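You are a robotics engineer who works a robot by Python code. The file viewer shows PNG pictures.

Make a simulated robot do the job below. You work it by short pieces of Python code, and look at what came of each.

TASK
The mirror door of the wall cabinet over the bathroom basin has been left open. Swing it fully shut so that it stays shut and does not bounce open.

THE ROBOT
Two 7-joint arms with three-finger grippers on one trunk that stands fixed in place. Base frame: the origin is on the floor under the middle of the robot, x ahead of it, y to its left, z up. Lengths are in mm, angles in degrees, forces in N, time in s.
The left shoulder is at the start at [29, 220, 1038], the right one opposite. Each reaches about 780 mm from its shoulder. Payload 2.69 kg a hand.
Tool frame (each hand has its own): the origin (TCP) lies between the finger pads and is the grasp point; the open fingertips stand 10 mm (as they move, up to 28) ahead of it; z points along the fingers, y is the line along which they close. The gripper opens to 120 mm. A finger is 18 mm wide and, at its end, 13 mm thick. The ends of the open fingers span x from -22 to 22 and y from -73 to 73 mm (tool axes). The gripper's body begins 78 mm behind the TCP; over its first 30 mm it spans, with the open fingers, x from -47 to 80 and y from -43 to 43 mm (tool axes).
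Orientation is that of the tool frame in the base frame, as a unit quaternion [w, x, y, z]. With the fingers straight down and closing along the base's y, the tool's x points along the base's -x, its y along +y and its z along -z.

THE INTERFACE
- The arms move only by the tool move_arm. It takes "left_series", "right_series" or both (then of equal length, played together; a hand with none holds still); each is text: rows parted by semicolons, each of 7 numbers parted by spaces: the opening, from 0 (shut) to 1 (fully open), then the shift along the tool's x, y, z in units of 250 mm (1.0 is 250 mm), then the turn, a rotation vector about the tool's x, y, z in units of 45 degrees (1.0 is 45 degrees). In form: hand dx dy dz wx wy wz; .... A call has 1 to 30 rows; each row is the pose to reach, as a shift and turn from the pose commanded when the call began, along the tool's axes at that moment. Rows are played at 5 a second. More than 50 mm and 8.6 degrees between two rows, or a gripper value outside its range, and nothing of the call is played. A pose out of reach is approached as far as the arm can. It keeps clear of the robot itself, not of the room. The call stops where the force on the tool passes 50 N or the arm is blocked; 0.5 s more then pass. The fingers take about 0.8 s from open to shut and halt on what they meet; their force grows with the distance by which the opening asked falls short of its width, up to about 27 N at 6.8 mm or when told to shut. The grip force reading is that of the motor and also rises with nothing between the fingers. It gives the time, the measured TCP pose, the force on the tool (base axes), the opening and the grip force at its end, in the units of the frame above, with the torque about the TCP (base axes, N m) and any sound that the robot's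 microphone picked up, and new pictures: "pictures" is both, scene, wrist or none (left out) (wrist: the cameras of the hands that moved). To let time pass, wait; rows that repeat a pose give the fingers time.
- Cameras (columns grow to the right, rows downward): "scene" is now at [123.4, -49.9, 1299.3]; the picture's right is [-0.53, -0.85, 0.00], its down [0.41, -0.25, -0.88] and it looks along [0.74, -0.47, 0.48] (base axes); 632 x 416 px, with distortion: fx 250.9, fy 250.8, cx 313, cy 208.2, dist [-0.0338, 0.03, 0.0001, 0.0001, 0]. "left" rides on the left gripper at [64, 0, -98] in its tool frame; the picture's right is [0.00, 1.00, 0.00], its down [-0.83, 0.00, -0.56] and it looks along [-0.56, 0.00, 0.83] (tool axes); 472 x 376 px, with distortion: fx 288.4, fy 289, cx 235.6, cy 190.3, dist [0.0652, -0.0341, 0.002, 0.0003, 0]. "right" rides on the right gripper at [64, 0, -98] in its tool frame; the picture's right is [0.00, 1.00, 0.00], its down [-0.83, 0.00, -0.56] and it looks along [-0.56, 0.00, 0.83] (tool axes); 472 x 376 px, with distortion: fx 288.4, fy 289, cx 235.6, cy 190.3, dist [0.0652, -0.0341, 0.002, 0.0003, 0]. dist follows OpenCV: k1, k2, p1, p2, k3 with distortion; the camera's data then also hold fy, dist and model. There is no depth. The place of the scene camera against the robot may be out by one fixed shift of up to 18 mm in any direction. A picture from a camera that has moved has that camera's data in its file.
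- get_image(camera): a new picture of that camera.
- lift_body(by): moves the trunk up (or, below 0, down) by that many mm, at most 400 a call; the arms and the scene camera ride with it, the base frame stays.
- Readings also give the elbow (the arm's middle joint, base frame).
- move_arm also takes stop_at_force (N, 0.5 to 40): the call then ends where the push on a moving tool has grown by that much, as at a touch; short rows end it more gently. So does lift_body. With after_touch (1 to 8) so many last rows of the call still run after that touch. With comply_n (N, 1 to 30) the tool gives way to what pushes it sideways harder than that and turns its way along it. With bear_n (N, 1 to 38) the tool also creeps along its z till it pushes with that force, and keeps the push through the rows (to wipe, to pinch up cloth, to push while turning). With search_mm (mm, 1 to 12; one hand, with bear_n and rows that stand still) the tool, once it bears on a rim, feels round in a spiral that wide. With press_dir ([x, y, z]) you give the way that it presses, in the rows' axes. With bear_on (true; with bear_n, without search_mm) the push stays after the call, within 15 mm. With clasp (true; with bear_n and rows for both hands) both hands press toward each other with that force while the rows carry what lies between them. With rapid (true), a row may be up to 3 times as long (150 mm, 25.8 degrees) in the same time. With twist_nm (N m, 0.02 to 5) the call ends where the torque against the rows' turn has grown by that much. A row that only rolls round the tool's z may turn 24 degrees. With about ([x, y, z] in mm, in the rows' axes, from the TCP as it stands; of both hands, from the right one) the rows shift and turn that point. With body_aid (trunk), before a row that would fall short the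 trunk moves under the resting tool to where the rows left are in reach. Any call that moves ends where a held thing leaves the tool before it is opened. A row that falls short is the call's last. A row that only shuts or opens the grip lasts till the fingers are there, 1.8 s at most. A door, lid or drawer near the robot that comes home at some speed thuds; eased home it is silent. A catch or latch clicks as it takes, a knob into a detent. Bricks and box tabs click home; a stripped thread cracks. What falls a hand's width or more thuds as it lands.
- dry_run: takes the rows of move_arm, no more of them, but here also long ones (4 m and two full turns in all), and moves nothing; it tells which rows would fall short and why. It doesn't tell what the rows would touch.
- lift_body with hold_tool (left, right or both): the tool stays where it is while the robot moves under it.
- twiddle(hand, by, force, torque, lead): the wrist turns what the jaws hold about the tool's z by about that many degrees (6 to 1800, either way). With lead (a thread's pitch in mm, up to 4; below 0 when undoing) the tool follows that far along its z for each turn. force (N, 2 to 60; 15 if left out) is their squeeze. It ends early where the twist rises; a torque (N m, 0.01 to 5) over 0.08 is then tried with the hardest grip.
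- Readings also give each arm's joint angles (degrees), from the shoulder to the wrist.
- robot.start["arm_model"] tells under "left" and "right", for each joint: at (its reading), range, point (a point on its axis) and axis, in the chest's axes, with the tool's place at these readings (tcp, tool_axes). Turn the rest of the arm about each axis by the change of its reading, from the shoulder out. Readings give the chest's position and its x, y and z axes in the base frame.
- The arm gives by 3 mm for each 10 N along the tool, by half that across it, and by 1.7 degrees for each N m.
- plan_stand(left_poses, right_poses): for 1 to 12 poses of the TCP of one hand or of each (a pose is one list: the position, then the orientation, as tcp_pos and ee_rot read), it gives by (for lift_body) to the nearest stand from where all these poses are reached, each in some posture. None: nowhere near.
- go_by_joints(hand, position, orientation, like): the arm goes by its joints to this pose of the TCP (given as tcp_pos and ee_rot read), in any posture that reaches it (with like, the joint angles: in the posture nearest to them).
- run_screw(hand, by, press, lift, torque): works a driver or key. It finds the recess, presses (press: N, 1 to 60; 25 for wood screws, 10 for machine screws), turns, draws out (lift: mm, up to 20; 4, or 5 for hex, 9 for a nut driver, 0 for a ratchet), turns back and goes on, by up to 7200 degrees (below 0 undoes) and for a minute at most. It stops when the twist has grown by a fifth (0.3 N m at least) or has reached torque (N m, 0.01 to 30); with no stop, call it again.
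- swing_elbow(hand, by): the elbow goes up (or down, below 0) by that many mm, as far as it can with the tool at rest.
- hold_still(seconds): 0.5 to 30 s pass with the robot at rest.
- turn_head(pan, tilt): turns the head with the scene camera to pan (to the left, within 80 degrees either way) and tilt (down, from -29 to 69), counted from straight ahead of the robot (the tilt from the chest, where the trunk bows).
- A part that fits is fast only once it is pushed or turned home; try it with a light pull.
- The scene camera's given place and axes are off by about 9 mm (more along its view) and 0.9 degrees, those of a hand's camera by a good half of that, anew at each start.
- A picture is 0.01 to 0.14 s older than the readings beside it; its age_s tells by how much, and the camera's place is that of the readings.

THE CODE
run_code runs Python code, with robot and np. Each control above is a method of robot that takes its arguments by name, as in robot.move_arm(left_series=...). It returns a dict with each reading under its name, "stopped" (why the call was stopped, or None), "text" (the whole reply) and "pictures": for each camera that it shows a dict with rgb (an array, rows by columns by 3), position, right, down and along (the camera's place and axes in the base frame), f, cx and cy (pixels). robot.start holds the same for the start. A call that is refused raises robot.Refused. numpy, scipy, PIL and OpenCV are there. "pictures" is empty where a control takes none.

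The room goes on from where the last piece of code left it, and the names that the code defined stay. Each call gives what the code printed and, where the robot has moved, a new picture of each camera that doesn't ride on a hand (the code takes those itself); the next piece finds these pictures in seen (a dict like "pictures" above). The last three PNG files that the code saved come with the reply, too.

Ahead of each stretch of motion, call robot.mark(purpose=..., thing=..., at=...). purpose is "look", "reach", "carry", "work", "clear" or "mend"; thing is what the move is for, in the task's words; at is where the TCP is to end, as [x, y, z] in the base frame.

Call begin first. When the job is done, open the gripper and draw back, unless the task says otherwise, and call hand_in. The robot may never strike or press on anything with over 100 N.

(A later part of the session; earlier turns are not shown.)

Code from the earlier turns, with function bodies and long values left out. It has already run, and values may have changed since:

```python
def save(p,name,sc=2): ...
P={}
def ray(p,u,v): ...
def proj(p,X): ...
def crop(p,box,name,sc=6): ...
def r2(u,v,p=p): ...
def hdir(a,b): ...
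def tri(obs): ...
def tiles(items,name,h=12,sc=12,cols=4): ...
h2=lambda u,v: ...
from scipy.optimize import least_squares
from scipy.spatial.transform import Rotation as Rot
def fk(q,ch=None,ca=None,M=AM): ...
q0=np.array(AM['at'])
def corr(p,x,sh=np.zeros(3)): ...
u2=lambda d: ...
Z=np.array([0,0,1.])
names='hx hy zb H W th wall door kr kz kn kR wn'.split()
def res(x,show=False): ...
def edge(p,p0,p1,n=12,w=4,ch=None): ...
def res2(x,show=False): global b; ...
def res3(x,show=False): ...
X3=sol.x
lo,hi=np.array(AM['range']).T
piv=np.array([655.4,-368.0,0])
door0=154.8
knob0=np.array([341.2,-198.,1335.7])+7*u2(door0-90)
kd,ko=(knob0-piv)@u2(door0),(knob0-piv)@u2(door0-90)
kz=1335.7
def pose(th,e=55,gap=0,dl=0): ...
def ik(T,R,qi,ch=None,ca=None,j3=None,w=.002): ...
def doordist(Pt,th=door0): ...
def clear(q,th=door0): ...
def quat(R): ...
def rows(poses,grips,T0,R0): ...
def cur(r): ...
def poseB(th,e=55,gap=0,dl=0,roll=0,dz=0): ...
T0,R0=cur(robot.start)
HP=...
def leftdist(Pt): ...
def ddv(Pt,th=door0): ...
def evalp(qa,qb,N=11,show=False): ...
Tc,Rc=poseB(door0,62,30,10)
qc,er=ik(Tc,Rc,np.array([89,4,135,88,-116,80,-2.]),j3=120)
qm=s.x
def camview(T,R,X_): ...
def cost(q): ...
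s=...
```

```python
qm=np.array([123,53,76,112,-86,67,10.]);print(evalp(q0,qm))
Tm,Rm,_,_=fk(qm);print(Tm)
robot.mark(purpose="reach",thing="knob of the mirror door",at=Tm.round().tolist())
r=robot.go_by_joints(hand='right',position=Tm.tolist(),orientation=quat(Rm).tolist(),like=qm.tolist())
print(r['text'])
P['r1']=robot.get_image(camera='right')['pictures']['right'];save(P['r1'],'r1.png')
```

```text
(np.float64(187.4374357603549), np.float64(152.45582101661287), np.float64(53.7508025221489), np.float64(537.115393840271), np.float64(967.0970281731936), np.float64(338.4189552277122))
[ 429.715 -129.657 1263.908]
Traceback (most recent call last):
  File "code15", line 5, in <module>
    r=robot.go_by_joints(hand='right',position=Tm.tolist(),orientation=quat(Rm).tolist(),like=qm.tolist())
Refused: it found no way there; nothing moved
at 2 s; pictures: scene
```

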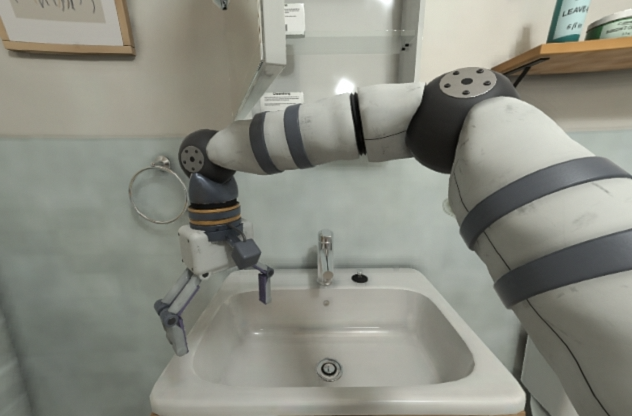

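```python
def dry(ps,T0=T0,R0=R0):
    try: print(robot.dry_run(right_series=rows(ps,[1]*len(ps),T0,R0))['text'])
    except robot.Refused as e: print('REF',e)
qm=np.array([124,55,76,114,-85,66,10.])
p1=[fk(q0+(qm-q0)*f)[:2] for f in np.linspace(0,1,17)[1:]]
dry(p1)
for e in(70,60):
  for dl in (0,20):
    Tc,Rc=poseB(door0,e,30,dl);qc,er=ik(Tc,Rc,qm,j3=110);print(e,dl,qc.round())
    p2=[fk(qm+(qc-qm)*f)[:2] for f in np.linspace(0,1,7)[1:]]
    p3=[poseB(th,e,0,dl*(225-th)/70) for th in np.linspace(door0,225,8)]
    dry(p1+p2+p3)
```

```text
rows 16 max step [43.3 10.3]
every row is in reach
70 0 [103.  23. 110.  97. -94.  91.  -8.]
rows 30 max step [62.1 10.3]
right hand would fall short: row 20 (row 20: joint 1, 6 at its end (1 is at the shoulder); short by 7.0 mm and 201.0 degrees; another posture of the arm reaches the last pose; with body_aid the robot looks for a place from which the rows are in reach)
70 20 [103.  23. 110. 105. -88.  91.   3.]
rows 30 max step [63.4 10.3]
right hand would fall short: row 20 (row 20: joint 1, 6 at its end (1 is at the shoulder); short by 7.0 mm and 203.0 degrees; another posture of the arm reaches the last pose; with body_aid the robot looks for a place from which the rows are in reach)
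60 0 [107.  15. 110.  87. -95. 100.  -7.]
rows 30 max step [62.2 11.1]
right hand would fall short: row 19 (row 19: joint 1, 6 at its end (1 is at the shoulder); short by 10.0 mm and 204.0 degrees; another posture of the arm reaches the last pose; with body_aid the robot looks for a place from which the rows are in reach)
60 20 [106.  15. 110.  98. -87. 100.   2.]
rows 30 max step [63.5 11.7]
right hand would fall short: row 19 (row 19: joint 1, 6 at its end (1 is at the shoulder); short by 12.0 mm and 204.0 degrees; another posture of the arm reaches the last pose; with body_aid the robot looks for a place from which the rows are in reach)
at 2 s; pictures: scene
```

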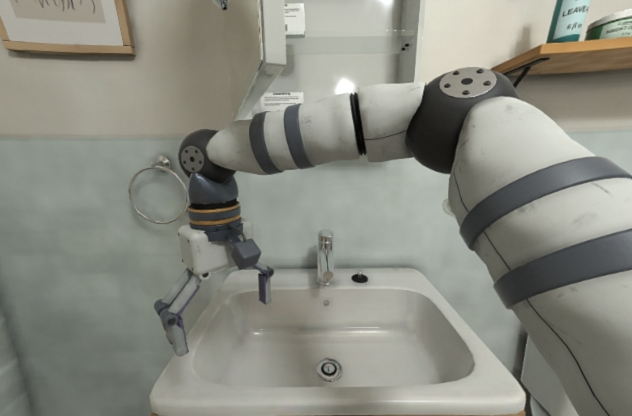

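```python
def rows(poses,grips,T0,R0):
    out=[];pT,pR=T0,R0;mx=[0,0];pw=np.zeros(3)
    for (T,R),g in zip(poses,grips):
        d=R0.T@(T-T0)/250;w=np.degrees(Rot.from_matrix(R0.T@R).as_rotvec());m=np.linalg.norm(w)
        if m>90:
            w2=w*(m-360)/m
            if np.linalg.norm(w2-pw)<np.linalg.norm(w-pw): w=w2
        mx=[max(mx[0],np.linalg.norm(T-pT)),max(mx[1],np.linalg.norm(w-pw))];pT,pR,pw=T,R,w
        out.append(' '.join(f'{v:.4f}' for v in np.r_[g,d,w/45]))
    print('rows',len(out),'max step',np.round(mx,1));return '; '.join(out)
for e in(70,60):
  for dl in (0,20):
    Tc,Rc=poseB(door0,e,30,dl);qc,er=ik(Tc,Rc,qm,j3=110);print(e,dl,qc.round())
    p2=[fk(qm+(qc-qm)*f)[:2] for f in np.linspace(0,1,7)[1:]]
    p3=[poseB(th,e,0,dl*(225-th)/70) for th in np.linspace(door0,225,8)]
    dry(p1+p2+p3)
```

```text
70 0 [103.  23. 110.  97. -94.  91.  -8.]
rows 30 max step [62.1 17.3]
every row is in reach
70 20 [103.  23. 110. 105. -88.  91.   3.]
rows 30 max step [63.4 14.7]
every row is in reach
60 0 [107.  15. 110.  87. -95. 100.  -7.]
rows 30 max step [62.2 18.1]
every row is in reach
60 20 [106.  15. 110.  98. -87. 100.   2.]
rows 30 max step [63.5 18.5]
every row is in reach
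at 2 s; pictures: scene
```

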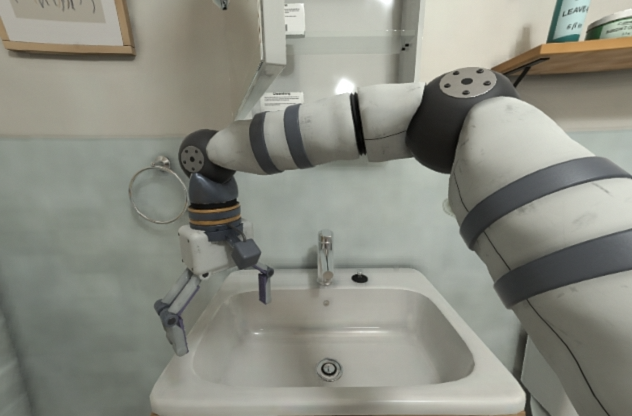

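```python
T1,R1=poseB(door0,72,65,10,dz=-35);q1,er=ik(T1,R1,qm,j3=105);print(T1,q1.round())
qk=(q0+q1)/2+np.array([-8,26,-8,18,4,0,0])
bz=lambda f:(1-f)**2*q0+2*f*(1-f)*qk+f*f*q1
fs=np.linspace(0,1,301);FF=[fk(bz(f)) for f in fs]
sl=np.r_[0,np.cumsum([np.degrees(Rot.from_matrix(FF[i][1].T@FF[i+1][1]).magnitude()) for i in range(300)])];print(sl[-1])
w=np.ones(30);w[:2]=[.4,.8];w[-3:]=[.85,.6,.3];ff=np.interp(np.cumsum(w)/w.sum()*sl[-1],sl,fs);print(sl[-1]/w.sum())
pa=[fk(bz(f))[:2] for f in ff]
for f in ff[2::3]:
    T,R,pp,_=fk(bz(f));H=T+HP@R.T;print(T.round(),R[:,2].round(2),pp[3].round(),pp[5].round(),'L',leftdist(H).min().round(),'D',ddv(H).min().round(),'zmin',H[:,2].min().round())
dry(pa)
dry(pa[1::2]+[poseB(th,e_,0,10*(225-th)/70) for th,e_ in zip(np.linspace(door0,228,14),np.linspace(66,50,14))])
```

```text
[ 385.239 -106.481 1286.771] [101.  19. 105.  96. -95.  94.  -1.]
204.6229258829588
7.321034915311585
[ 481. -173.  943.] [ 0.16  0.19 -0.97] [ 224. -361. 1204.] [ 447. -216. 1156.] L 274.0 D 203.0 zmin 914.0
[ 518. -104.  930.] [ 0.34  0.45 -0.82] [ 240. -373. 1171.] [ 443. -205. 1112.] L 242.0 D 237.0 zmin 885.0
[540. -41. 957.] [ 0.47  0.67 -0.57] [ 252. -378. 1142.] [ 436. -189. 1082.] L 198.0 D 239.0 zmin 903.0
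[ 547.    9. 1013.] [ 0.53  0.81 -0.23] [ 263. -377. 1118.] [ 430. -171. 1064.] L 149.0 D 227.0 zmin 933.0
[ 536.   37. 1085.] [0.51 0.85 0.14] [ 273. -370. 1097.] [ 424. -150. 1055.] L 108.0 D 207.0 zmin 969.0
[ 511.   41. 1160.] [0.42 0.76 0.49] [ 283. -360. 1078.] [ 418. -127. 1052.] L 76.0 D 183.0 zmin 1011.0
[ 475.   20. 1226.] [0.28 0.56 0.78] [ 293. -345. 1059.] [ 414. -103. 1054.] L 71.0 D 161.0 zmin 1064.0
[ 437.  -21. 1271.] [0.13 0.26 0.96] [ 302. -326. 1042.] [ 409.  -79. 1060.] L 80.0 D 127.0 zmin 1119.0
[ 402.  -74. 1290.] [-0.01 -0.09  1.  ] [ 309. -303. 1026.] [ 405.  -54. 1070.] L 98.0 D 94.0 zmin 1155.0
[ 385. -106. 1287.] [-0.08 -0.3   0.95] [ 313. -288. 1016.] [ 403.  -41. 1077.] L 106.0 D 59.0 zmin 1149.0
rows 30 max step [30.3  8.7]
every row is in reach
rows 29 max step [73.9 16.7]
every row is in reach
at 2 s; pictures: scene
```

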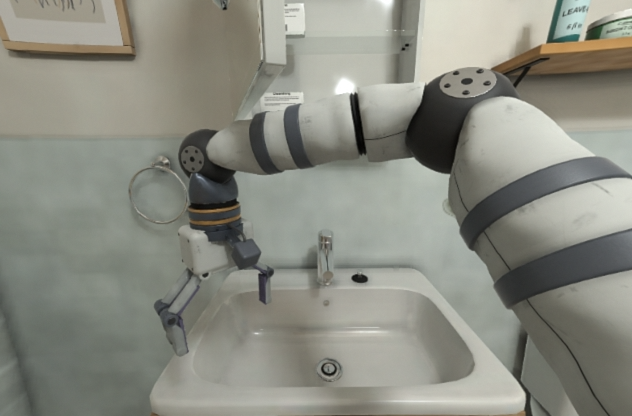

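```python
qk=(q0+q1)/2+np.array([3,24,-10,12,4,0,0])
FF=[fk(bz(f)) for f in fs]
sl=np.r_[0,np.cumsum([np.degrees(Rot.from_matrix(FF[i][1].T@FF[i+1][1]).magnitude()) for i in range(300)])];print(sl[-1])
w=np.linspace(1.08,.9,30);w[:2]*=[.45,.85];w[-3:]*=[.85,.6,.3];ff=np.interp(np.cumsum(w)/w.sum()*sl[-1],sl,fs)
pa=[fk(bz(f))[:2] for f in ff]
for f in ff[2::3]:
    T,R,pp,_=fk(bz(f));H=T+HP@R.T;print(T.round(),R[:,2].round(2),pp[3].round(),pp[5].round(),'L',leftdist(H).min().round(),'D',ddv(H).min().round(),'zmin',H[:,2].min().round())
dry(pa)
dry(pa[1::2]+[poseB(th,e_,0,10*(225-th)/70) for th,e_ in zip(np.linspace(door0,228,14),np.linspace(66,50,14))])
```

```text
205.3757271495348
[ 492. -173.  960.] [ 0.21  0.2  -0.96] [ 220. -360. 1210.] [ 446. -217. 1171.] L 269.0 D 185.0 zmin 930.0
[ 537. -107.  967.] [ 0.43  0.45 -0.78] [ 233. -371. 1184.] [ 444. -207. 1139.] L 232.0 D 205.0 zmin 922.0
[ 562.  -45. 1007.] [ 0.55  0.67 -0.5 ] [ 245. -374. 1160.] [ 440. -191. 1117.] L 187.0 D 208.0 zmin 956.0
[ 564.    4. 1068.] [ 0.58  0.8  -0.15] [ 258. -372. 1139.] [ 435. -172. 1101.] L 142.0 D 198.0 zmin 982.0
[ 544.   33. 1138.] [0.51 0.83 0.22] [ 270. -365. 1118.] [ 430. -149. 1089.] L 109.0 D 182.0 zmin 1015.0
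[ 509.   37. 1205.] [0.38 0.74 0.56] [ 282. -354. 1097.] [ 425. -125. 1082.] L 76.0 D 164.0 zmin 1054.0
[ 468.   17. 1258.] [0.22 0.53 0.82] [ 293. -339. 1075.] [ 419. -100. 1078.] L 72.0 D 147.0 zmin 1099.0
[ 429.  -24. 1289.] [0.08 0.23 0.97] [ 303. -321. 1052.] [ 413.  -76. 1076.] L 80.0 D 120.0 zmin 1142.0
[ 399.  -76. 1295.] [-0.04 -0.1   0.99] [ 310. -301. 1030.] [ 406.  -53. 1076.] L 97.0 D 92.0 zmin 1160.0
[ 385. -106. 1287.] [-0.08 -0.3   0.95] [ 313. -288. 1016.] [ 403.  -41. 1077.] L 106.0 D 59.0 zmin 1149.0
rows 30 max step [29.   8.4]
every row is in reach
rows 29 max step [73.9 16.1]
every row is in reach
at 2 s; pictures: scene
```

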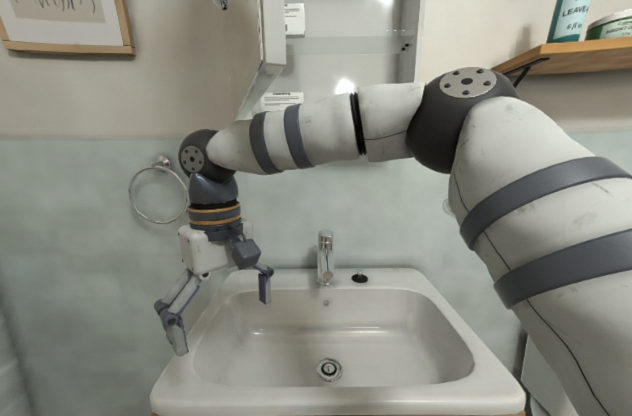

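```python
robot.mark(purpose="reach",thing="knob of the mirror door",at=pa[-1][0].round().tolist())
g=np.interp(np.arange(30),[0,14,29],[.96,.45,.45])
r=robot.move_arm(right_series=rows(pa,g,T0,R0),pictures='wrist')
print(r['text']);P['r1']=r['pictures']['right'];save(P['r1'],'r1.png');Tcmd,Rcmd=pa[-1]
```

```text
rows 30 max step [29.   8.4]
t: 7.9
left_tcp_pos: [336.3, 220.8, 1147.2]
left_ee_rot: [0.0, 0.0, 1.0, 0.0]
left_ft_force: [0.6, -1.0, 0.6]
left_moment: [-0.01, 0.02, 0.02]
left_gripper_width: 120.0
left_grasp_force: 0.1
left_joint angles: [165.9, 39.3, 71.7, 85.4, 133.7, 113.9, -131.8]
left_elbow: [161.3, 382.7, 1242.7]
right_tcp_pos: [386.8, -106.7, 1288.9]
right_ee_rot: [0.785, 0.093, -0.123, 0.6]
right_ft_force: [-0.7, -0.2, -0.4]
right_moment: [0.01, 0.0, -0.01]
right_gripper_width: 54.0
right_grasp_force: 0.1
right_joint angles: [103.8, 19.5, 102.0, 96.0, -92.4, 96.5, -1.2]
right_elbow: [313.7, -291.9, 1026.7]
right joints allow a turn about the tool's z of: [170.0, -170.0]
trunk travel left (down, up): [-402.0, 36.0]
chest position: [10.1, 0.9, 1044.0]
chest axes: [[0.9561, 0.0, -0.2932], [0.0, 1.0, 0.0], [0.2932, 0.0, 0.9561]]
head pan, tilt: [-45.1, 14.1]
at 8 s; pictures: scene, r1.png
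```

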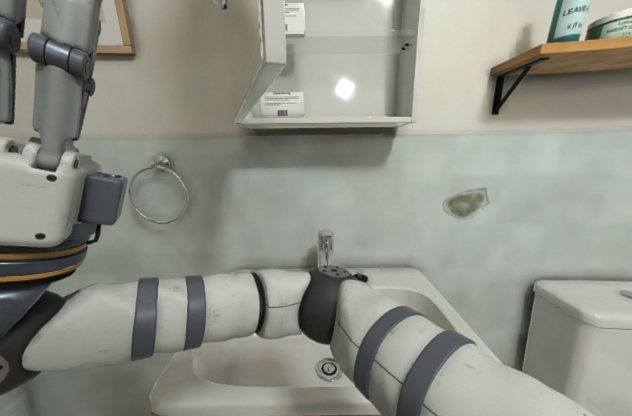

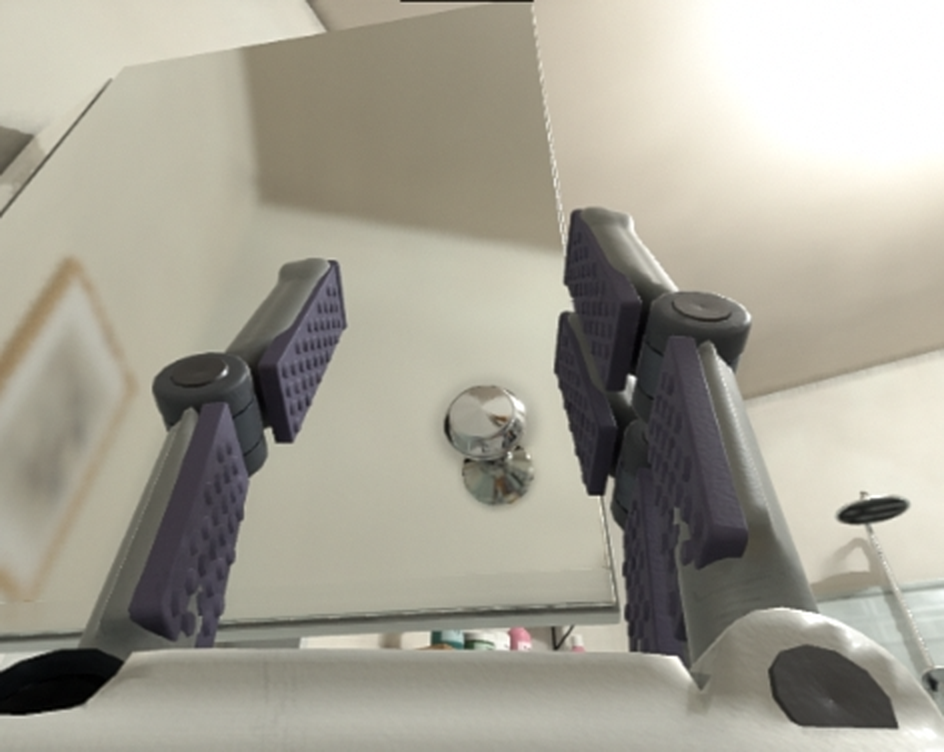

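```python
P['s2']=seen['scene']
robot.mark(purpose="look",thing="mirror door of the wall cabinet",at=Tcmd.round().tolist())
r=robot.turn_head(pan=-45,tilt=-16);P['s3']=r['pictures']['scene'];save(P['s3'],'s3.png')
w1=P['r1']
x=X3;hx,hy,zb,H,W,th,wall,door,kr,kz_,kn,kR,wn=x[9:22];h=np.array([hx,hy,zb]);d=u2(door);o=u2(door-90)
for nm,Xp in dict(dbf=h+W*d+th*o,dtf=h+W*d+(th+4)*o+H*Z,ht=h+(th+4)*o+H*Z,knob=np.array([341.2,-198,1335.7])).items(): print(nm,proj(w1,Xp)*2+.5)
tiles([(w1,h2(618,610),'dbf'),(w1,h2(127,67),'ht'),(w1,h2(532,8),'dtf'),(P['s2'],(412,122),'cabBR'),(P['s2'],(237,122),'hb')],'tA.png',h=14,sc=10)
crop(w1,(210,180,280,260),'c1.png',10)
```

```text
dbf [[672.27 637.84]]
dtf [[545.813   7.636]]
ht [[140.332  82.173]]
knob [[524.823 445.624]]
at 9 s; pictures: scene, s3.png, tA.png, c1.png
```

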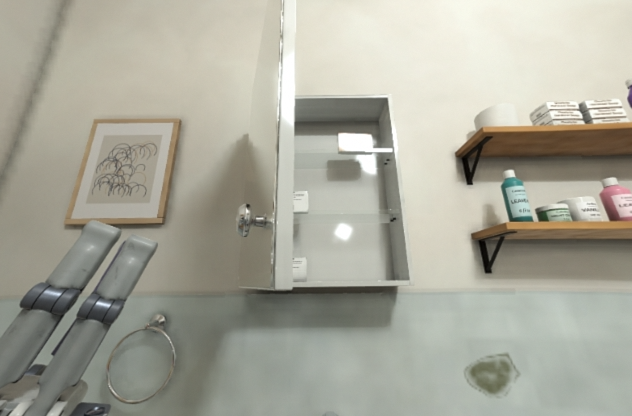

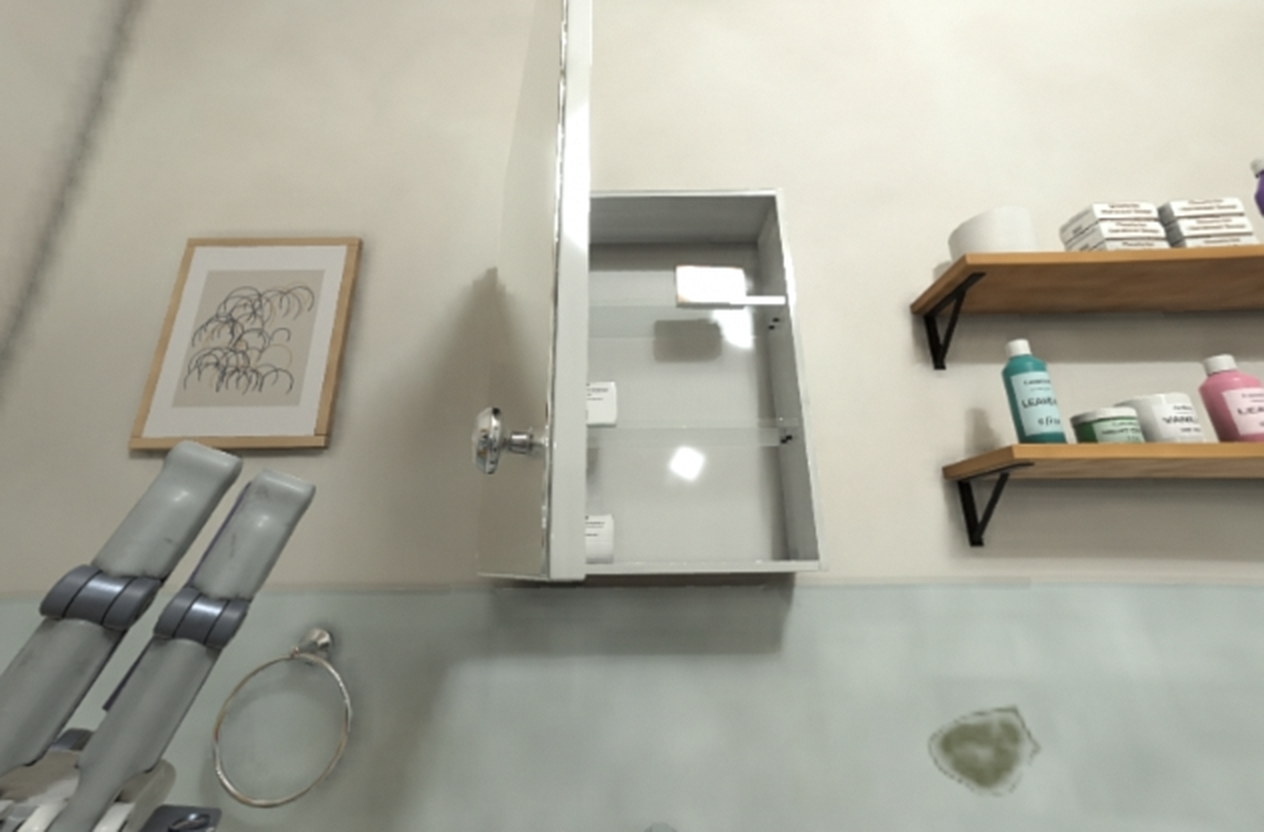

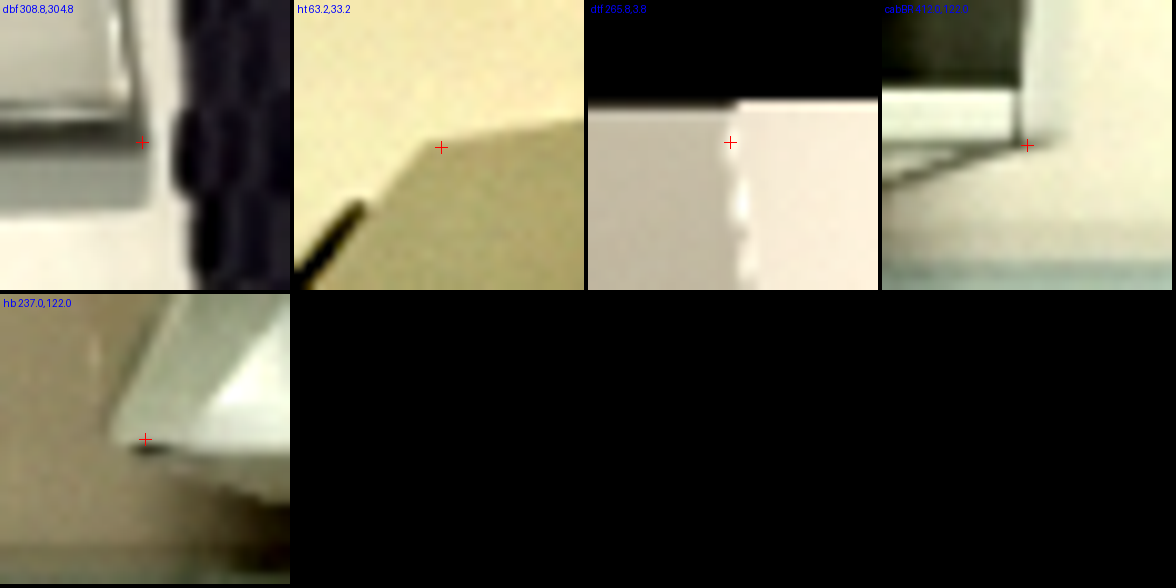

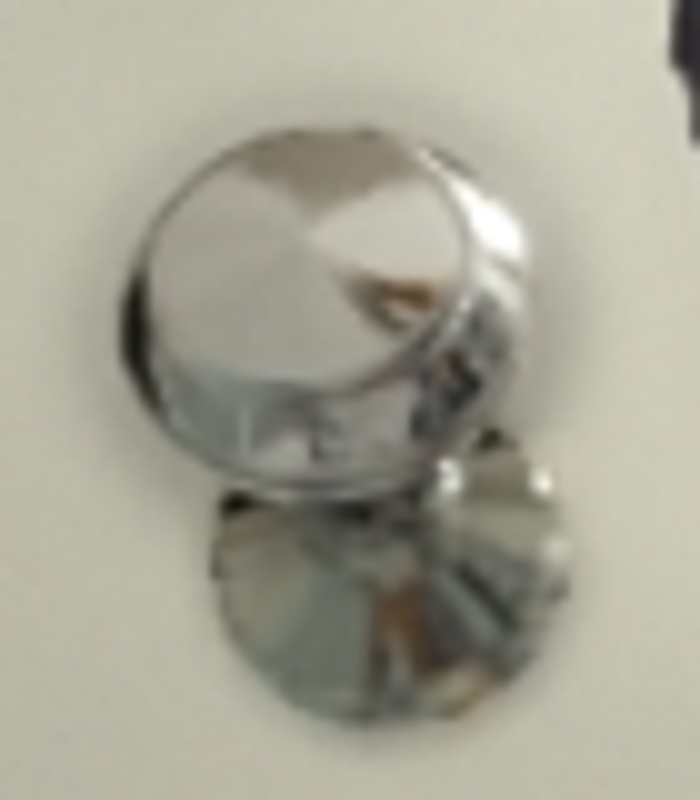

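```python
def res4(x,show=False):
    r=list(res3(x[:41]));r[-8:-5]=list(x[6:9]/9)
    cw=corr(w1,x[41:47]);c2=corr(corr(P['s2'],np.r_[x[36:39],0,0,0]),x,x[6:9]);c3=corr(P['s3'],x,x[6:9])
    hx,hy,zb,H,W,th,wall,door,kr,kz,kn,kR,wn=x[9:22]; pd,po=x[39:41]
    h=np.array([hx,hy,zb]);d=u2(door);o=u2(door-90);dc=u2(wall-90);n=u2(wall);pv=h+pd*d+po*o;hc=pv-pd*dc+po*n
    k=h+kr*d+kn*o;k[2]=kz
    def ob(c,X,uv,s=.7,lab=''):
        e=(proj(c,X)[0]-uv); r.extend(e/s)
        if show: print(lab,np.round(X,1),e)
    ob(cw,k,(242.2,211.5),lab='knob');ob(cw,k+x[47]*o,(240.5,203.7),lab='apex');ob(cw,k-2*(kn-th-4)*o,(248.7,237),1.5,'refl')
    wd=np.linalg.norm(proj(cw,k+kR*d)-proj(cw,k-kR*d));r.append((wd-41.3)/1)
    ob(cw,h+W*d+th*o,(309.2,305.6),lab='dbf');ob(cw,h+W*d,(309.6,311.2));ob(cw,h+(th+4)*o+(H-2)*Z+2*d,(62,32.7),1,'ht')
    ob(c2,hc+W*dc,(415,121.7),1,'cabBR');ob(c3,hc+W*dc,h2(827,570),1.5);ob(c3,k+kR*Z,h2(493,406),1);ob(c3,k-kR*Z,h2(490,473),1)
    r.extend(x[41:44]/.35);r.extend(x[44:47]/3);r.append((wn-885)/15)
    if show: print('wd',wd,'pivot',pv);return pv,k+x[47]*o
    return np.array(r)
sol=least_squares(res4,np.r_[X3,np.zeros(6),8],loss='soft_l1',f_scale=2);X4=sol.x;pv,kap=res4(X4,True)
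sd=np.sqrt(np.diag(np.linalg.inv(sol.jac.T@sol.jac)))
print(sol.cost,X4[:9],X4[36:]);print({n:(round(v,1),round(s,1)) for n,v,s in zip(names,X4[9:].tolist(),sd[9:].tolist())})
# finger tip geometry from the hand camera
Tn,Rn=cur(r)
for lab,uv,yy in[('near finger tip -x corner',(555,372),27),('+x corner',(572,213),27),('single -x',(347,325),-27),('single +x',(340,262),-27)]:
    dd=Rn.T@r2(*uv,p=w1);c0=Rn.T@(w1['position']-Tn);print(lab,c0+dd*(yy-c0[1])/dd[1])
c3=corr(P['s3'],X4,X4[6:9]);print([ (proj(c3,Tn+Rn@np.array(v))*2+.5).round() for v in[(-22,40,25),(22,40,25),(-22,27,25)]])
```

```text
knob [ 352.2 -207.6 1342.3] [0.146 0.243]
apex [ 357.  -197.3 1342.3] [-0.242  0.063]
refl [ 335.4 -243.7 1342.3] [-0.14  -1.518]
dbf [ 302.4 -210.7 1274.3] [ 0.597 -0.255]
 [ 296.1 -224.2 1274.3] [-0.436  0.303]
ht [ 675.1 -380.6 1830.1] [-0.005  0.387]
cabBR [ 398.9 -695.3 1274.3] [ 0.289 -0.688]
 [ 398.9 -695.3 1274.3] [ 0.706 -0.292]
 [ 352.2 -207.6 1359.8] [-0.086  0.847]
 [ 352.2 -207.6 1324.8] [-0.897  0.081]
wd 42.59195989686408 pivot [ 683.928 -386.359 1274.263]
32.70029180420852 [ 0.893 -0.136  0.633 -1.546 -4.026  6.848 -2.084  0.172 -5.214] [ 0.025 -0.017  0.026 -8.456 17.46  -0.507  0.114 -0.193  1.432  4.256
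 -2.048 11.408]
{'hx': (668.9, 7.4), 'hy': (-398.6, 5.5), 'zb': (1274.3, 1.9), 'H': (557.8, 7.4), 'W': (411.6, 6.8), 'th': (14.9, 0.4), 'wall': (-45.1, 0.2), 'door': (154.9, 0.2), 'kr': (367.7, 6.3), 'kz': (1342.3, 2.4), 'kn': (38.8, 0.6), 'kR': (17.5, 0.3), 'wn': (895.4, 11.6)}
near finger tip -x corner [-40.173  27.     64.333]
+x corner [13.41  27.    63.507]
single -x [  7.529 -27.      8.044]
single +x [ 20.813 -27.      9.163]
[array([[299., 491.]]), array([[159., 443.]]), array([[301., 495.]])]
at 9 s; pictures: none, as the robot has not moved
```

```python
def res5(x,show=False):
    r=list(res4(x[:48]));cw=corr(w1,x[41:47])
    for v,uv in[((-22,1),(555,372)),((22,1),(572,213)),((4,1),(564,283)),((-4,1),(560,315)),((-9,-1),(347,325)),((9,-1),(340,262))]:
        e=proj(cw,Tn+Rn@np.array([v[0],v[1]*x[49],x[48]]))[0]-h2(*uv);r.extend(e/2)
        if show:print(e)
    r.append((x[49]-27)/1)
    return np.array(r)
sol=least_squares(res5,np.r_[X4,25,27],loss='soft_l1',f_scale=2);X5=sol.x;res5(X5,True);pv,kap=res4(X5[:48],True);print(X5[41:],X5[9:22])
piv=pv*[1,1,0];door0=X5[16];kd,ko,kz=(kap-piv)@u2(door0),(kap-piv)@u2(door0-90),kap[2];print(piv,kd,ko,kz)
def poseB(th,e=55,gap=0,dl=0,roll=0,dz=0):
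    K=piv+kd*u2(th)+ko*u2(th-90)+kz*Z; p_=u2(th+90+dl)
    c,s=np.cos(np.radians(e)),np.sin(np.radians(e))
    z=c*p_+s*Z;x=-s*p_+c*Z;R=np.stack([x,np.cross(z,x),z],1)@Rot.from_euler('z',roll,degrees=True).as_matrix()
    return K+(4+dz)*Z-R@np.array([-22,6,27])-gap*u2(th+90),R
crop(P['s3'],(60,190,300,320),'c1.png',5)
```

```text
[-0.375  0.078]
[ 0.115 -1.214]
[-0.003  0.368]
[ 0.378 -1.069]
[0.645 1.623]
[-0.069  0.115]
knob [ 349.2 -203.1 1341.4] [0.139 0.26 ]
apex [ 354.  -192.8 1341.4] [-0.23   0.059]
refl [ 332.5 -238.7 1341.4] [-0.229 -1.517]
dbf [ 299.8 -206.1 1273.9] [ 0.606 -0.253]
 [ 293.5 -219.5 1273.9] [-0.457  0.318]
ht [ 669.2 -374.6 1825. ] [-0.022  0.35 ]
cabBR [ 395.4 -686.7 1273.9] [ 0.291 -0.712]
 [ 395.4 -686.7 1273.9] [ 0.73  -0.278]
 [ 349.2 -203.1 1358.8] [-0.067  0.842]
 [ 349.2 -203.1 1324. ] [-0.88   0.098]
wd 42.59885259412608 pivot [ 678.037 -380.281 1273.911]
[-0.455  0.194 -0.26   5.257  3.109 -3.555 11.33  28.395 27.214] [ 663.053 -392.438 1273.911  553.084  408.034   14.805  -45.074  154.923
  364.519 1341.387   38.48    17.398  889.907]
[ 678.037 -380.281    0.   ] 372.9379274885886 32.448267937005504 1341.3874686517916
at 9 s; pictures: c1.png
```

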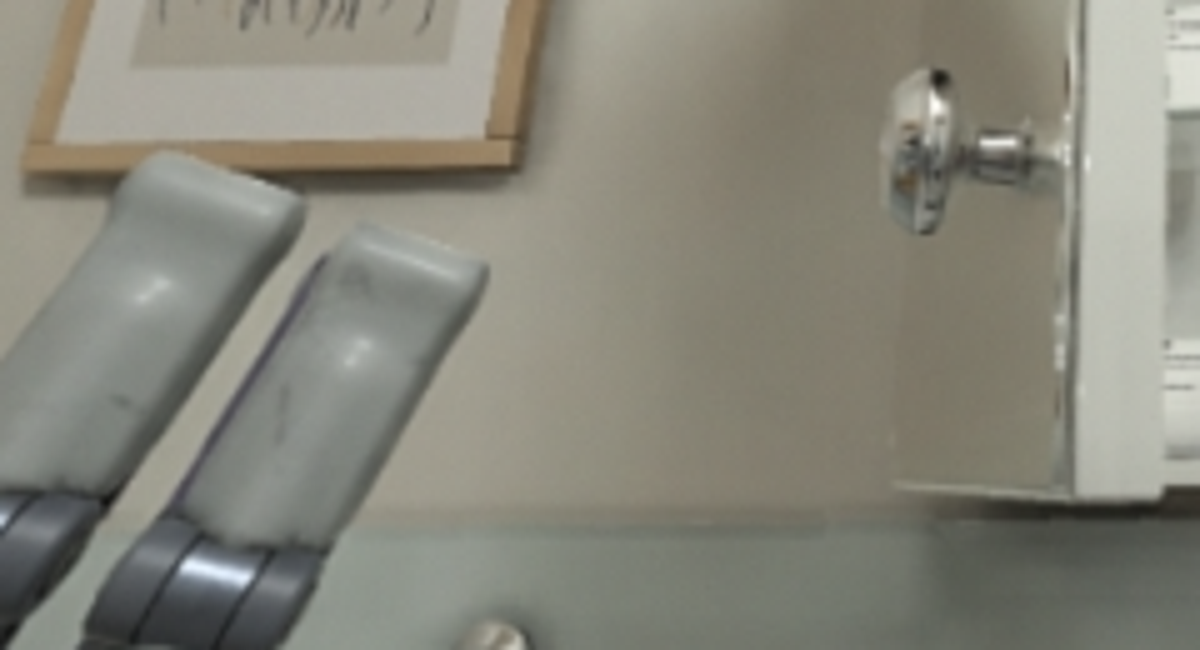

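```python
from scipy.spatial.transform import Slerp
def arc(th,gap=0):
    f=np.clip((th-door0)/70,0,1);return poseB(th,66-21*f,gap,10*(1-f),dz=1)
Ta,Ra=arc(door0,12);sp=Slerp([0,1],Rot.from_matrix([Rcmd,Ra]));Tk=Ta+30*u2(door0-90)
ps=[((1-f)**2*Tcmd+2*f*(1-f)*Tk+f*f*Ta,sp(f).as_matrix()) for f in[.06,.18,.34,.52,.7,.87,1]]
ps+=[arc(door0,g_) for g_ in(6.5,2)]+[arc(door0+t) for t in(.3,.9,1.5,2.1,2.7)]
g=[.36,.25,.14,0]+[0]*(len(ps)-4)
ser=rows(ps,g,Tcmd,Rcmd);dry(ps+[arc(t) for t in np.linspace(162,228,14)],Tcmd,Rcmd)
assert 'every row' in robot.dry_run(right_series=ser)['text']
robot.mark(purpose="reach",thing="knob of the mirror door",at=ps[-1][0].round().tolist())
r=robot.move_arm(right_series=ser,pictures='both');Tcmd,Rcmd=ps[-1]
show=lambda r:print('\n'.join(l for l in r['text'].split('\n') if not l.startswith('left')))
show(r);print(Tcmd);P['r2']=r['pictures']['right'];P['s4']=r['pictures']['scene'];save(P['r2'],'r2.png');crop(P['s4'],(150,150,390,330),'c1.png',5)
```

```text
rows 14 max step [12.5  1.1]
rows 28 max step [33.   4.9]
every row is in reach
t: 12.4
right_tcp_pos: [358.3, -179.7, 1331.6]
right_ee_rot: [0.764, 0.133, -0.168, 0.609]
right_ft_force: [0.2, 0.3, -0.2]
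right_moment: [-0.02, 0.0, 0.0]
right_gripper_width: 0.2
right_grasp_force: 19.4
right_joint angles: [105.5, 27.5, 110.0, 105.3, -86.3, 95.7, -1.1]
right_elbow: [300.2, -332.0, 1042.9]
right joints allow a turn about the tool's z of: [170.0, -170.0]
trunk travel left (down, up): [-402.0, 36.0]
chest position: [9.6, 0.1, 1044.6]
chest axes: [[0.9574, 0.0, -0.2887], [0.0, 1.0, 0.0], [0.2887, 0.0, 0.9574]]
head pan, tilt: [-45.1, -16.1]
[ 358.3   -179.101 1331.111]
at 12 s; pictures: scene, r2.png, c1.png
```

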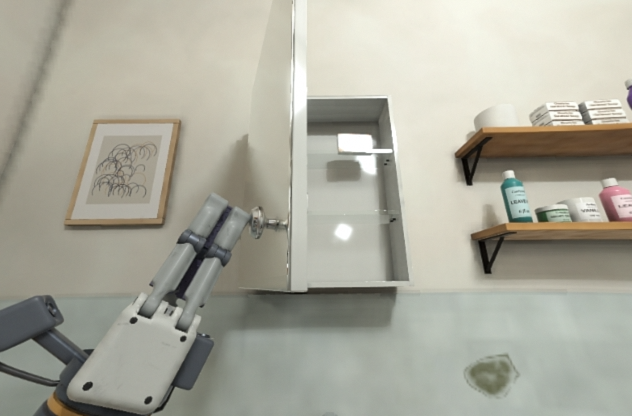

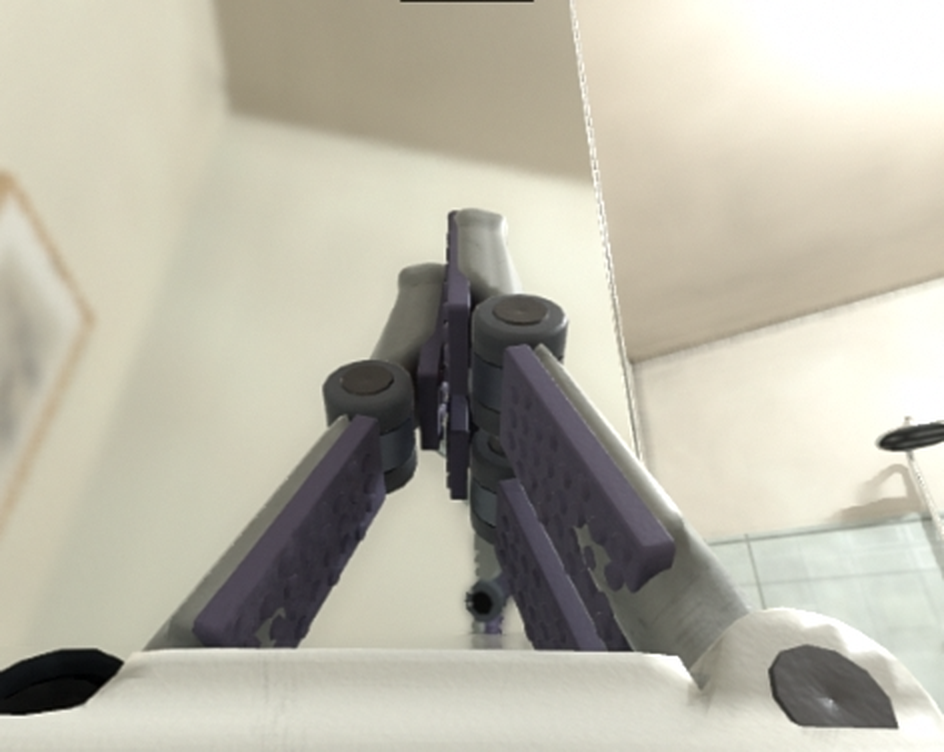

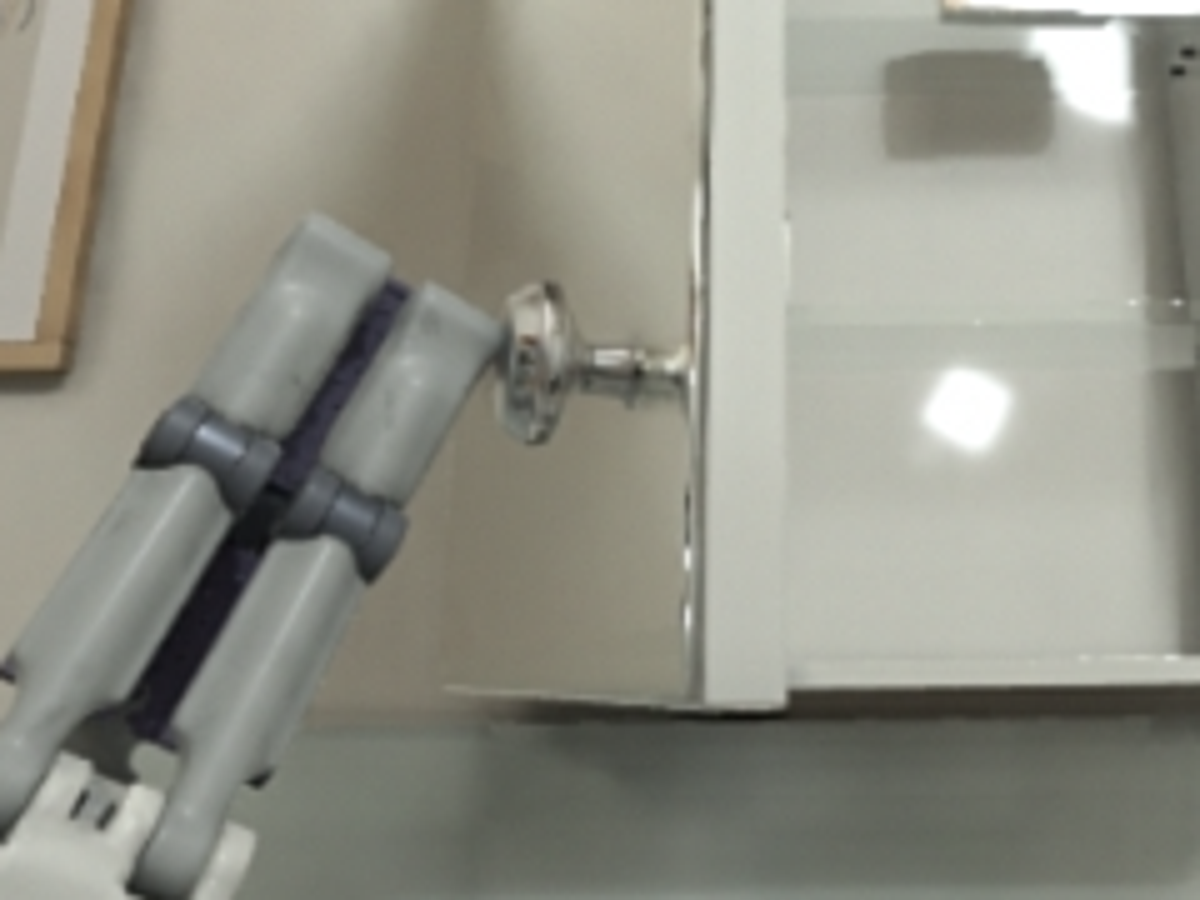

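```python
def arc(th,gap=0):
    f=np.clip((th-door0)/70,0,1);return poseB(th,66-21*f,gap,10*(1-f),dz=1-4*f)
w=np.interp(np.arange(30),[0,4,20,29],[.25,1,1,.15]);ths=door0+2.7+np.cumsum(w)/w.sum()*(218-door0-2.7)
ps=[arc(t) for t in ths];ser=rows(ps,[0]*30,Tcmd,Rcmd)
t=robot.dry_run(right_series=ser)['text'];print(t);assert 'every row' in t
robot.mark(purpose="work",thing="mirror door of the wall cabinet",at=ps[-1][0].round().tolist())
r=robot.move_arm(right_series=ser,pictures='both');Tcmd,Rcmd=ps[-1]
show(r);print(Tcmd);P['r3']=r['pictures']['right'];P['s5']=r['pictures']['scene'];save(P['r3'],'r3.png');crop(P['s5'],(330,210,470,330),'c1.png',8)
```

```text
rows 30 max step [16.5  2.3]
every row is in reach
t: 18.7
right_tcp_pos: [347.6, -554.7, 1340.5]
right_ee_rot: [0.402, 0.328, -0.158, 0.84]
right_ft_force: [0.1, -0.3, -0.2]
right_moment: [0.0, 0.01, 0.01]
right_gripper_width: 0.2
right_grasp_force: 19.5
right_joint angles: [102.4, 95.6, 124.0, 116.7, -27.1, 62.0, 81.4]
right_elbow: [26.2, -510.9, 1056.2]
right joints allow a turn about the tool's z of: [90.0, -260.0]
trunk travel left (down, up): [-402.0, 36.0]
chest position: [10.1, 0.1, 1044.1]
chest axes: [[0.9568, 0.0, -0.2907], [0.0, 1.0, 0.0], [0.2907, 0.0, 0.9568]]
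head pan, tilt: [-45.1, -16.1]
heard: click
[ 347.14  -553.726 1337.994]
at 19 s; pictures: scene, r3.png, c1.png
```

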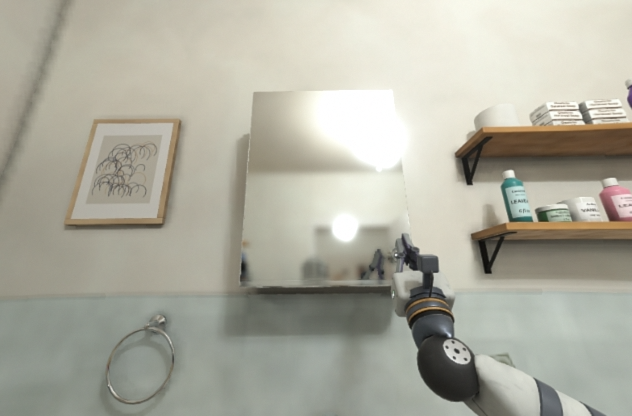

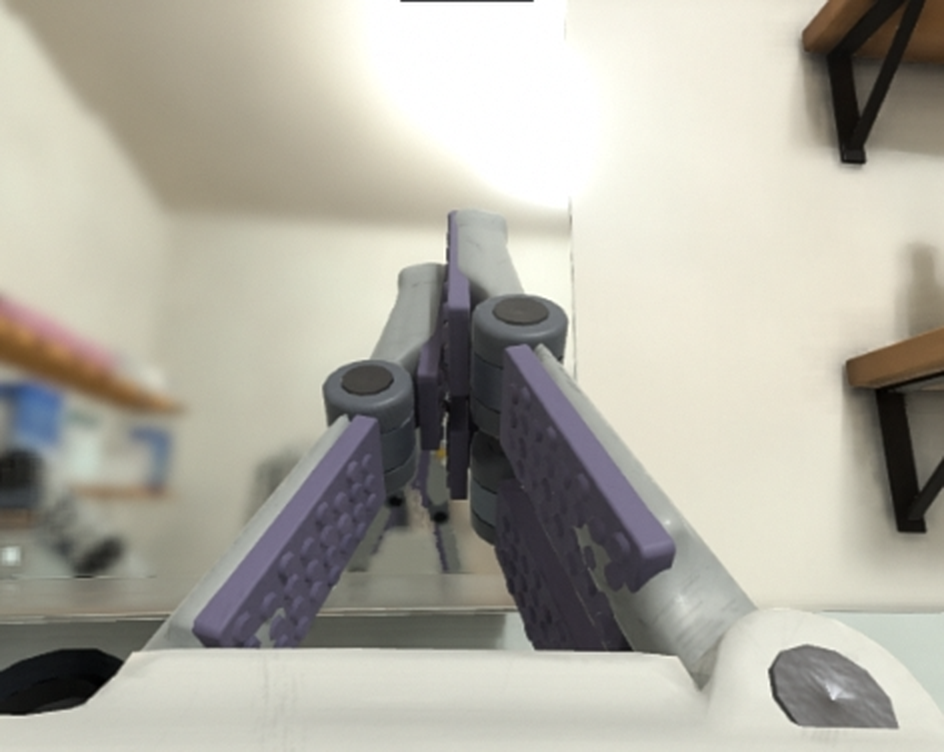

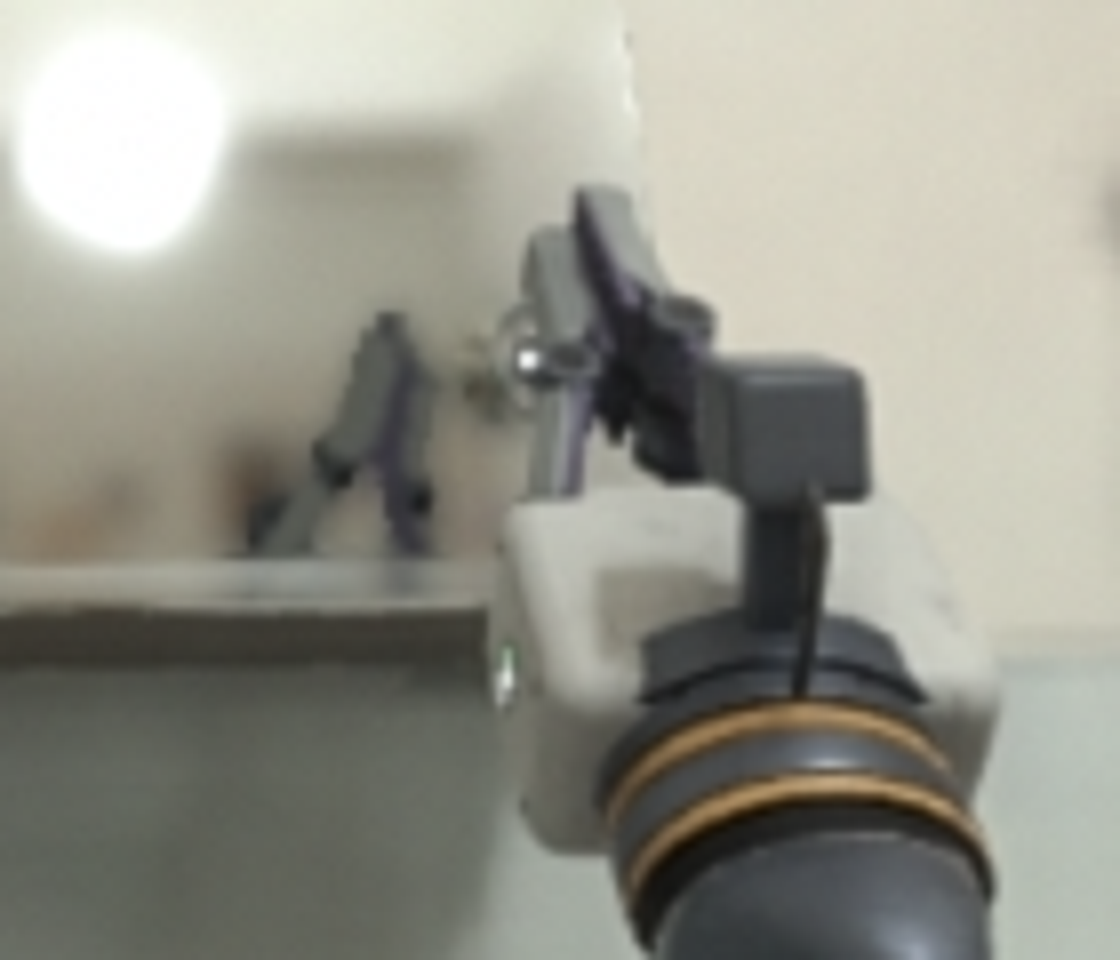

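```python
def avg(c,n=5):
    ps_=[robot.get_image(camera=c)['pictures'][c] for i in range(n)];p=ps_[-1];p['rgb']=np.mean([q['rgb'] for q in ps_],0).astype(np.uint8);return p
P['s6']=avg('scene');P['r4']=avg('right')
x=X5;hx,hy,zb,H,W,th,wall,door,kr,kz_,kn,kR,wn=x[9:22];pd,po=x[39:41]
def dp(t,s,off,z): return piv+(s-pd)*u2(t)+(off-po)*u2(t-90)+z*Z
c6=corr(P['s6'],x,x[6:9]);cw=corr(P['r4'],x[41:47])
for t in(219,221,223,224.9):
    e=proj(cw,[dp(t,W-2,th+4,z) for z in np.linspace(1300,1600,30)])
    eb=proj(cw,[dp(t,s,th,zb) for s in np.linspace(150,400,30)])
    print(t,'TR',proj(c6,dp(t,W-2,th+4,zb+H-2)),'TL',proj(c6,dp(t,2,th+4,zb+H-2)),'wrist edge u@v=130',np.interp(130,e[::-1,1],e[::-1,0]).round(1),'bottom v@u=30,200',np.interp([30,200],eb[:,0],eb[:,1]).round(1))
tiles([(P['s6'],proj(c6,dp(224.9,W-2,th+4,zb+H-2))[0],'TR'),(P['s6'],proj(c6,dp(224.9,2,th+4,zb+H-2))[0],'TL'),(P['s3'],proj(c6,dp(224.9,W,0,zb+H))[0],'carcass TR'),(P['r4'],(286,130),'edge'),(P['r4'],(30,306),'bot'),(P['r4'],(200,306),'bot')],'tA.png',cols=3)
```

```text
219 TR [[395.276  79.395]] TL [[255.442  91.937]] wrist edge u@v=130 296.7 bottom v@u=30,200 [316.9 315.1]
221 TR [[394.181  83.323]] TL [[255.496  92.025]] wrist edge u@v=130 291.9 bottom v@u=30,200 [314.4 311.5]
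223 TR [[392.951  87.114]] TL [[255.546  92.113]] wrist edge u@v=130 287.1 bottom v@u=30,200 [312.1 308.4]
224.9 TR [[391.668  90.59 ]] TL [[255.59   92.198]] wrist edge u@v=130 282.6 bottom v@u=30,200 [310.2 305.7]
at 19 s; pictures: tA.png
```

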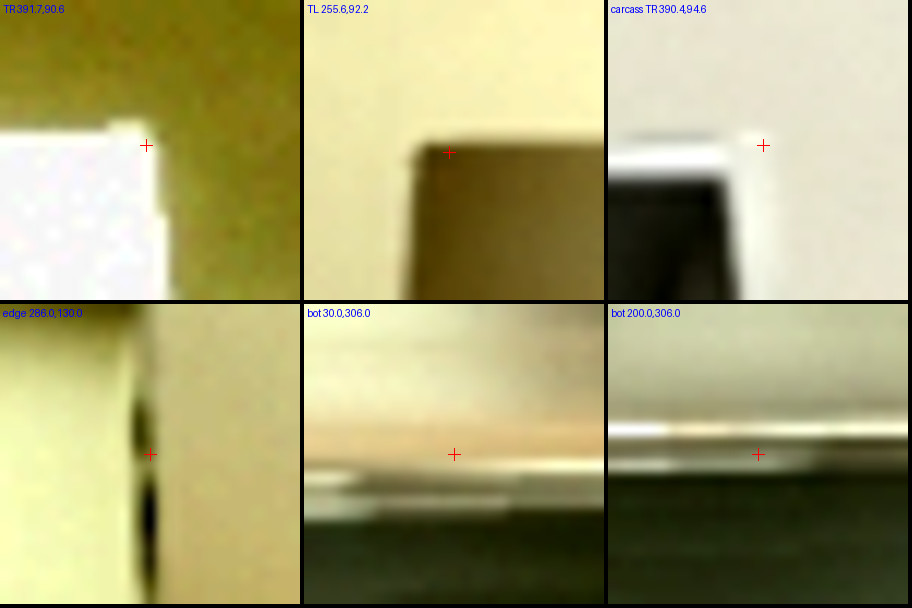

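```python
ths=np.r_[np.arange(218.7,223.7,.7),np.arange(223.9,227.2,.25)]
ps=[arc(t) for t in ths];ser=rows(ps,[0]*len(ps),Tcmd,Rcmd)
t=robot.dry_run(right_series=ser)['text'];print(t);assert 'every row' in t
robot.mark(purpose="work",thing="mirror door of the wall cabinet",at=arc(225)[0].round().tolist())
r=robot.move_arm(right_series=ser,stop_at_force=3,pictures='both')
show(r);Tcmd,Rcmd=cur(r);print(arc(224.9)[0]);P['s7']=avg('scene')
tiles([(P['s6'],(391.7,90.6),'before'),(P['s7'],(391.7,90.6),'pressed')],'tA.png',cols=2)
for k in('s6','s7'): print(edge(P[k],(262,91.5),(380,89.5),n=8,w=3)[:,1].round(1))
```

```text
rows 22 max step [4.5 0.6]
every row is in reach
t: 22.8
right_tcp_pos: [372.8, -593.9, 1339.4]
right_ee_rot: [0.348, 0.356, -0.145, 0.855]
right_ft_force: [0.0, 0.4, 0.0]
right_moment: [0.02, 0.02, -0.03]
right_gripper_width: 0.2
right_grasp_force: 19.3
right_joint angles: [103.6, 95.4, 122.7, 106.3, -27.3, 48.2, 90.1]
right_elbow: [27.5, -512.4, 1054.0]
right joints allow a turn about the tool's z of: [80.0, -270.0]
trunk travel left (down, up): [-402.0, 36.0]
chest position: [10.0, 0.2, 1044.1]
chest axes: [[0.9568, 0.0, -0.2908], [0.0, 1.0, -0.0001], [0.2908, 0.0001, 0.9568]]
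head pan, tilt: [-45.1, -16.1]
stopped in row 18 (right hand): the force on the tool changed by as much as was asked; the commanded pose now lies on the row's line, as far along as the tool got
[ 370.757 -591.766 1338.849]
[91.3 90.8 88.5 90.4 90.1 89.5 89.4 89.4]
[91.4 91.1 90.2 90.5 90.3 89.5 89.4 89.4]
at 23 s; pictures: scene, tA.png
```

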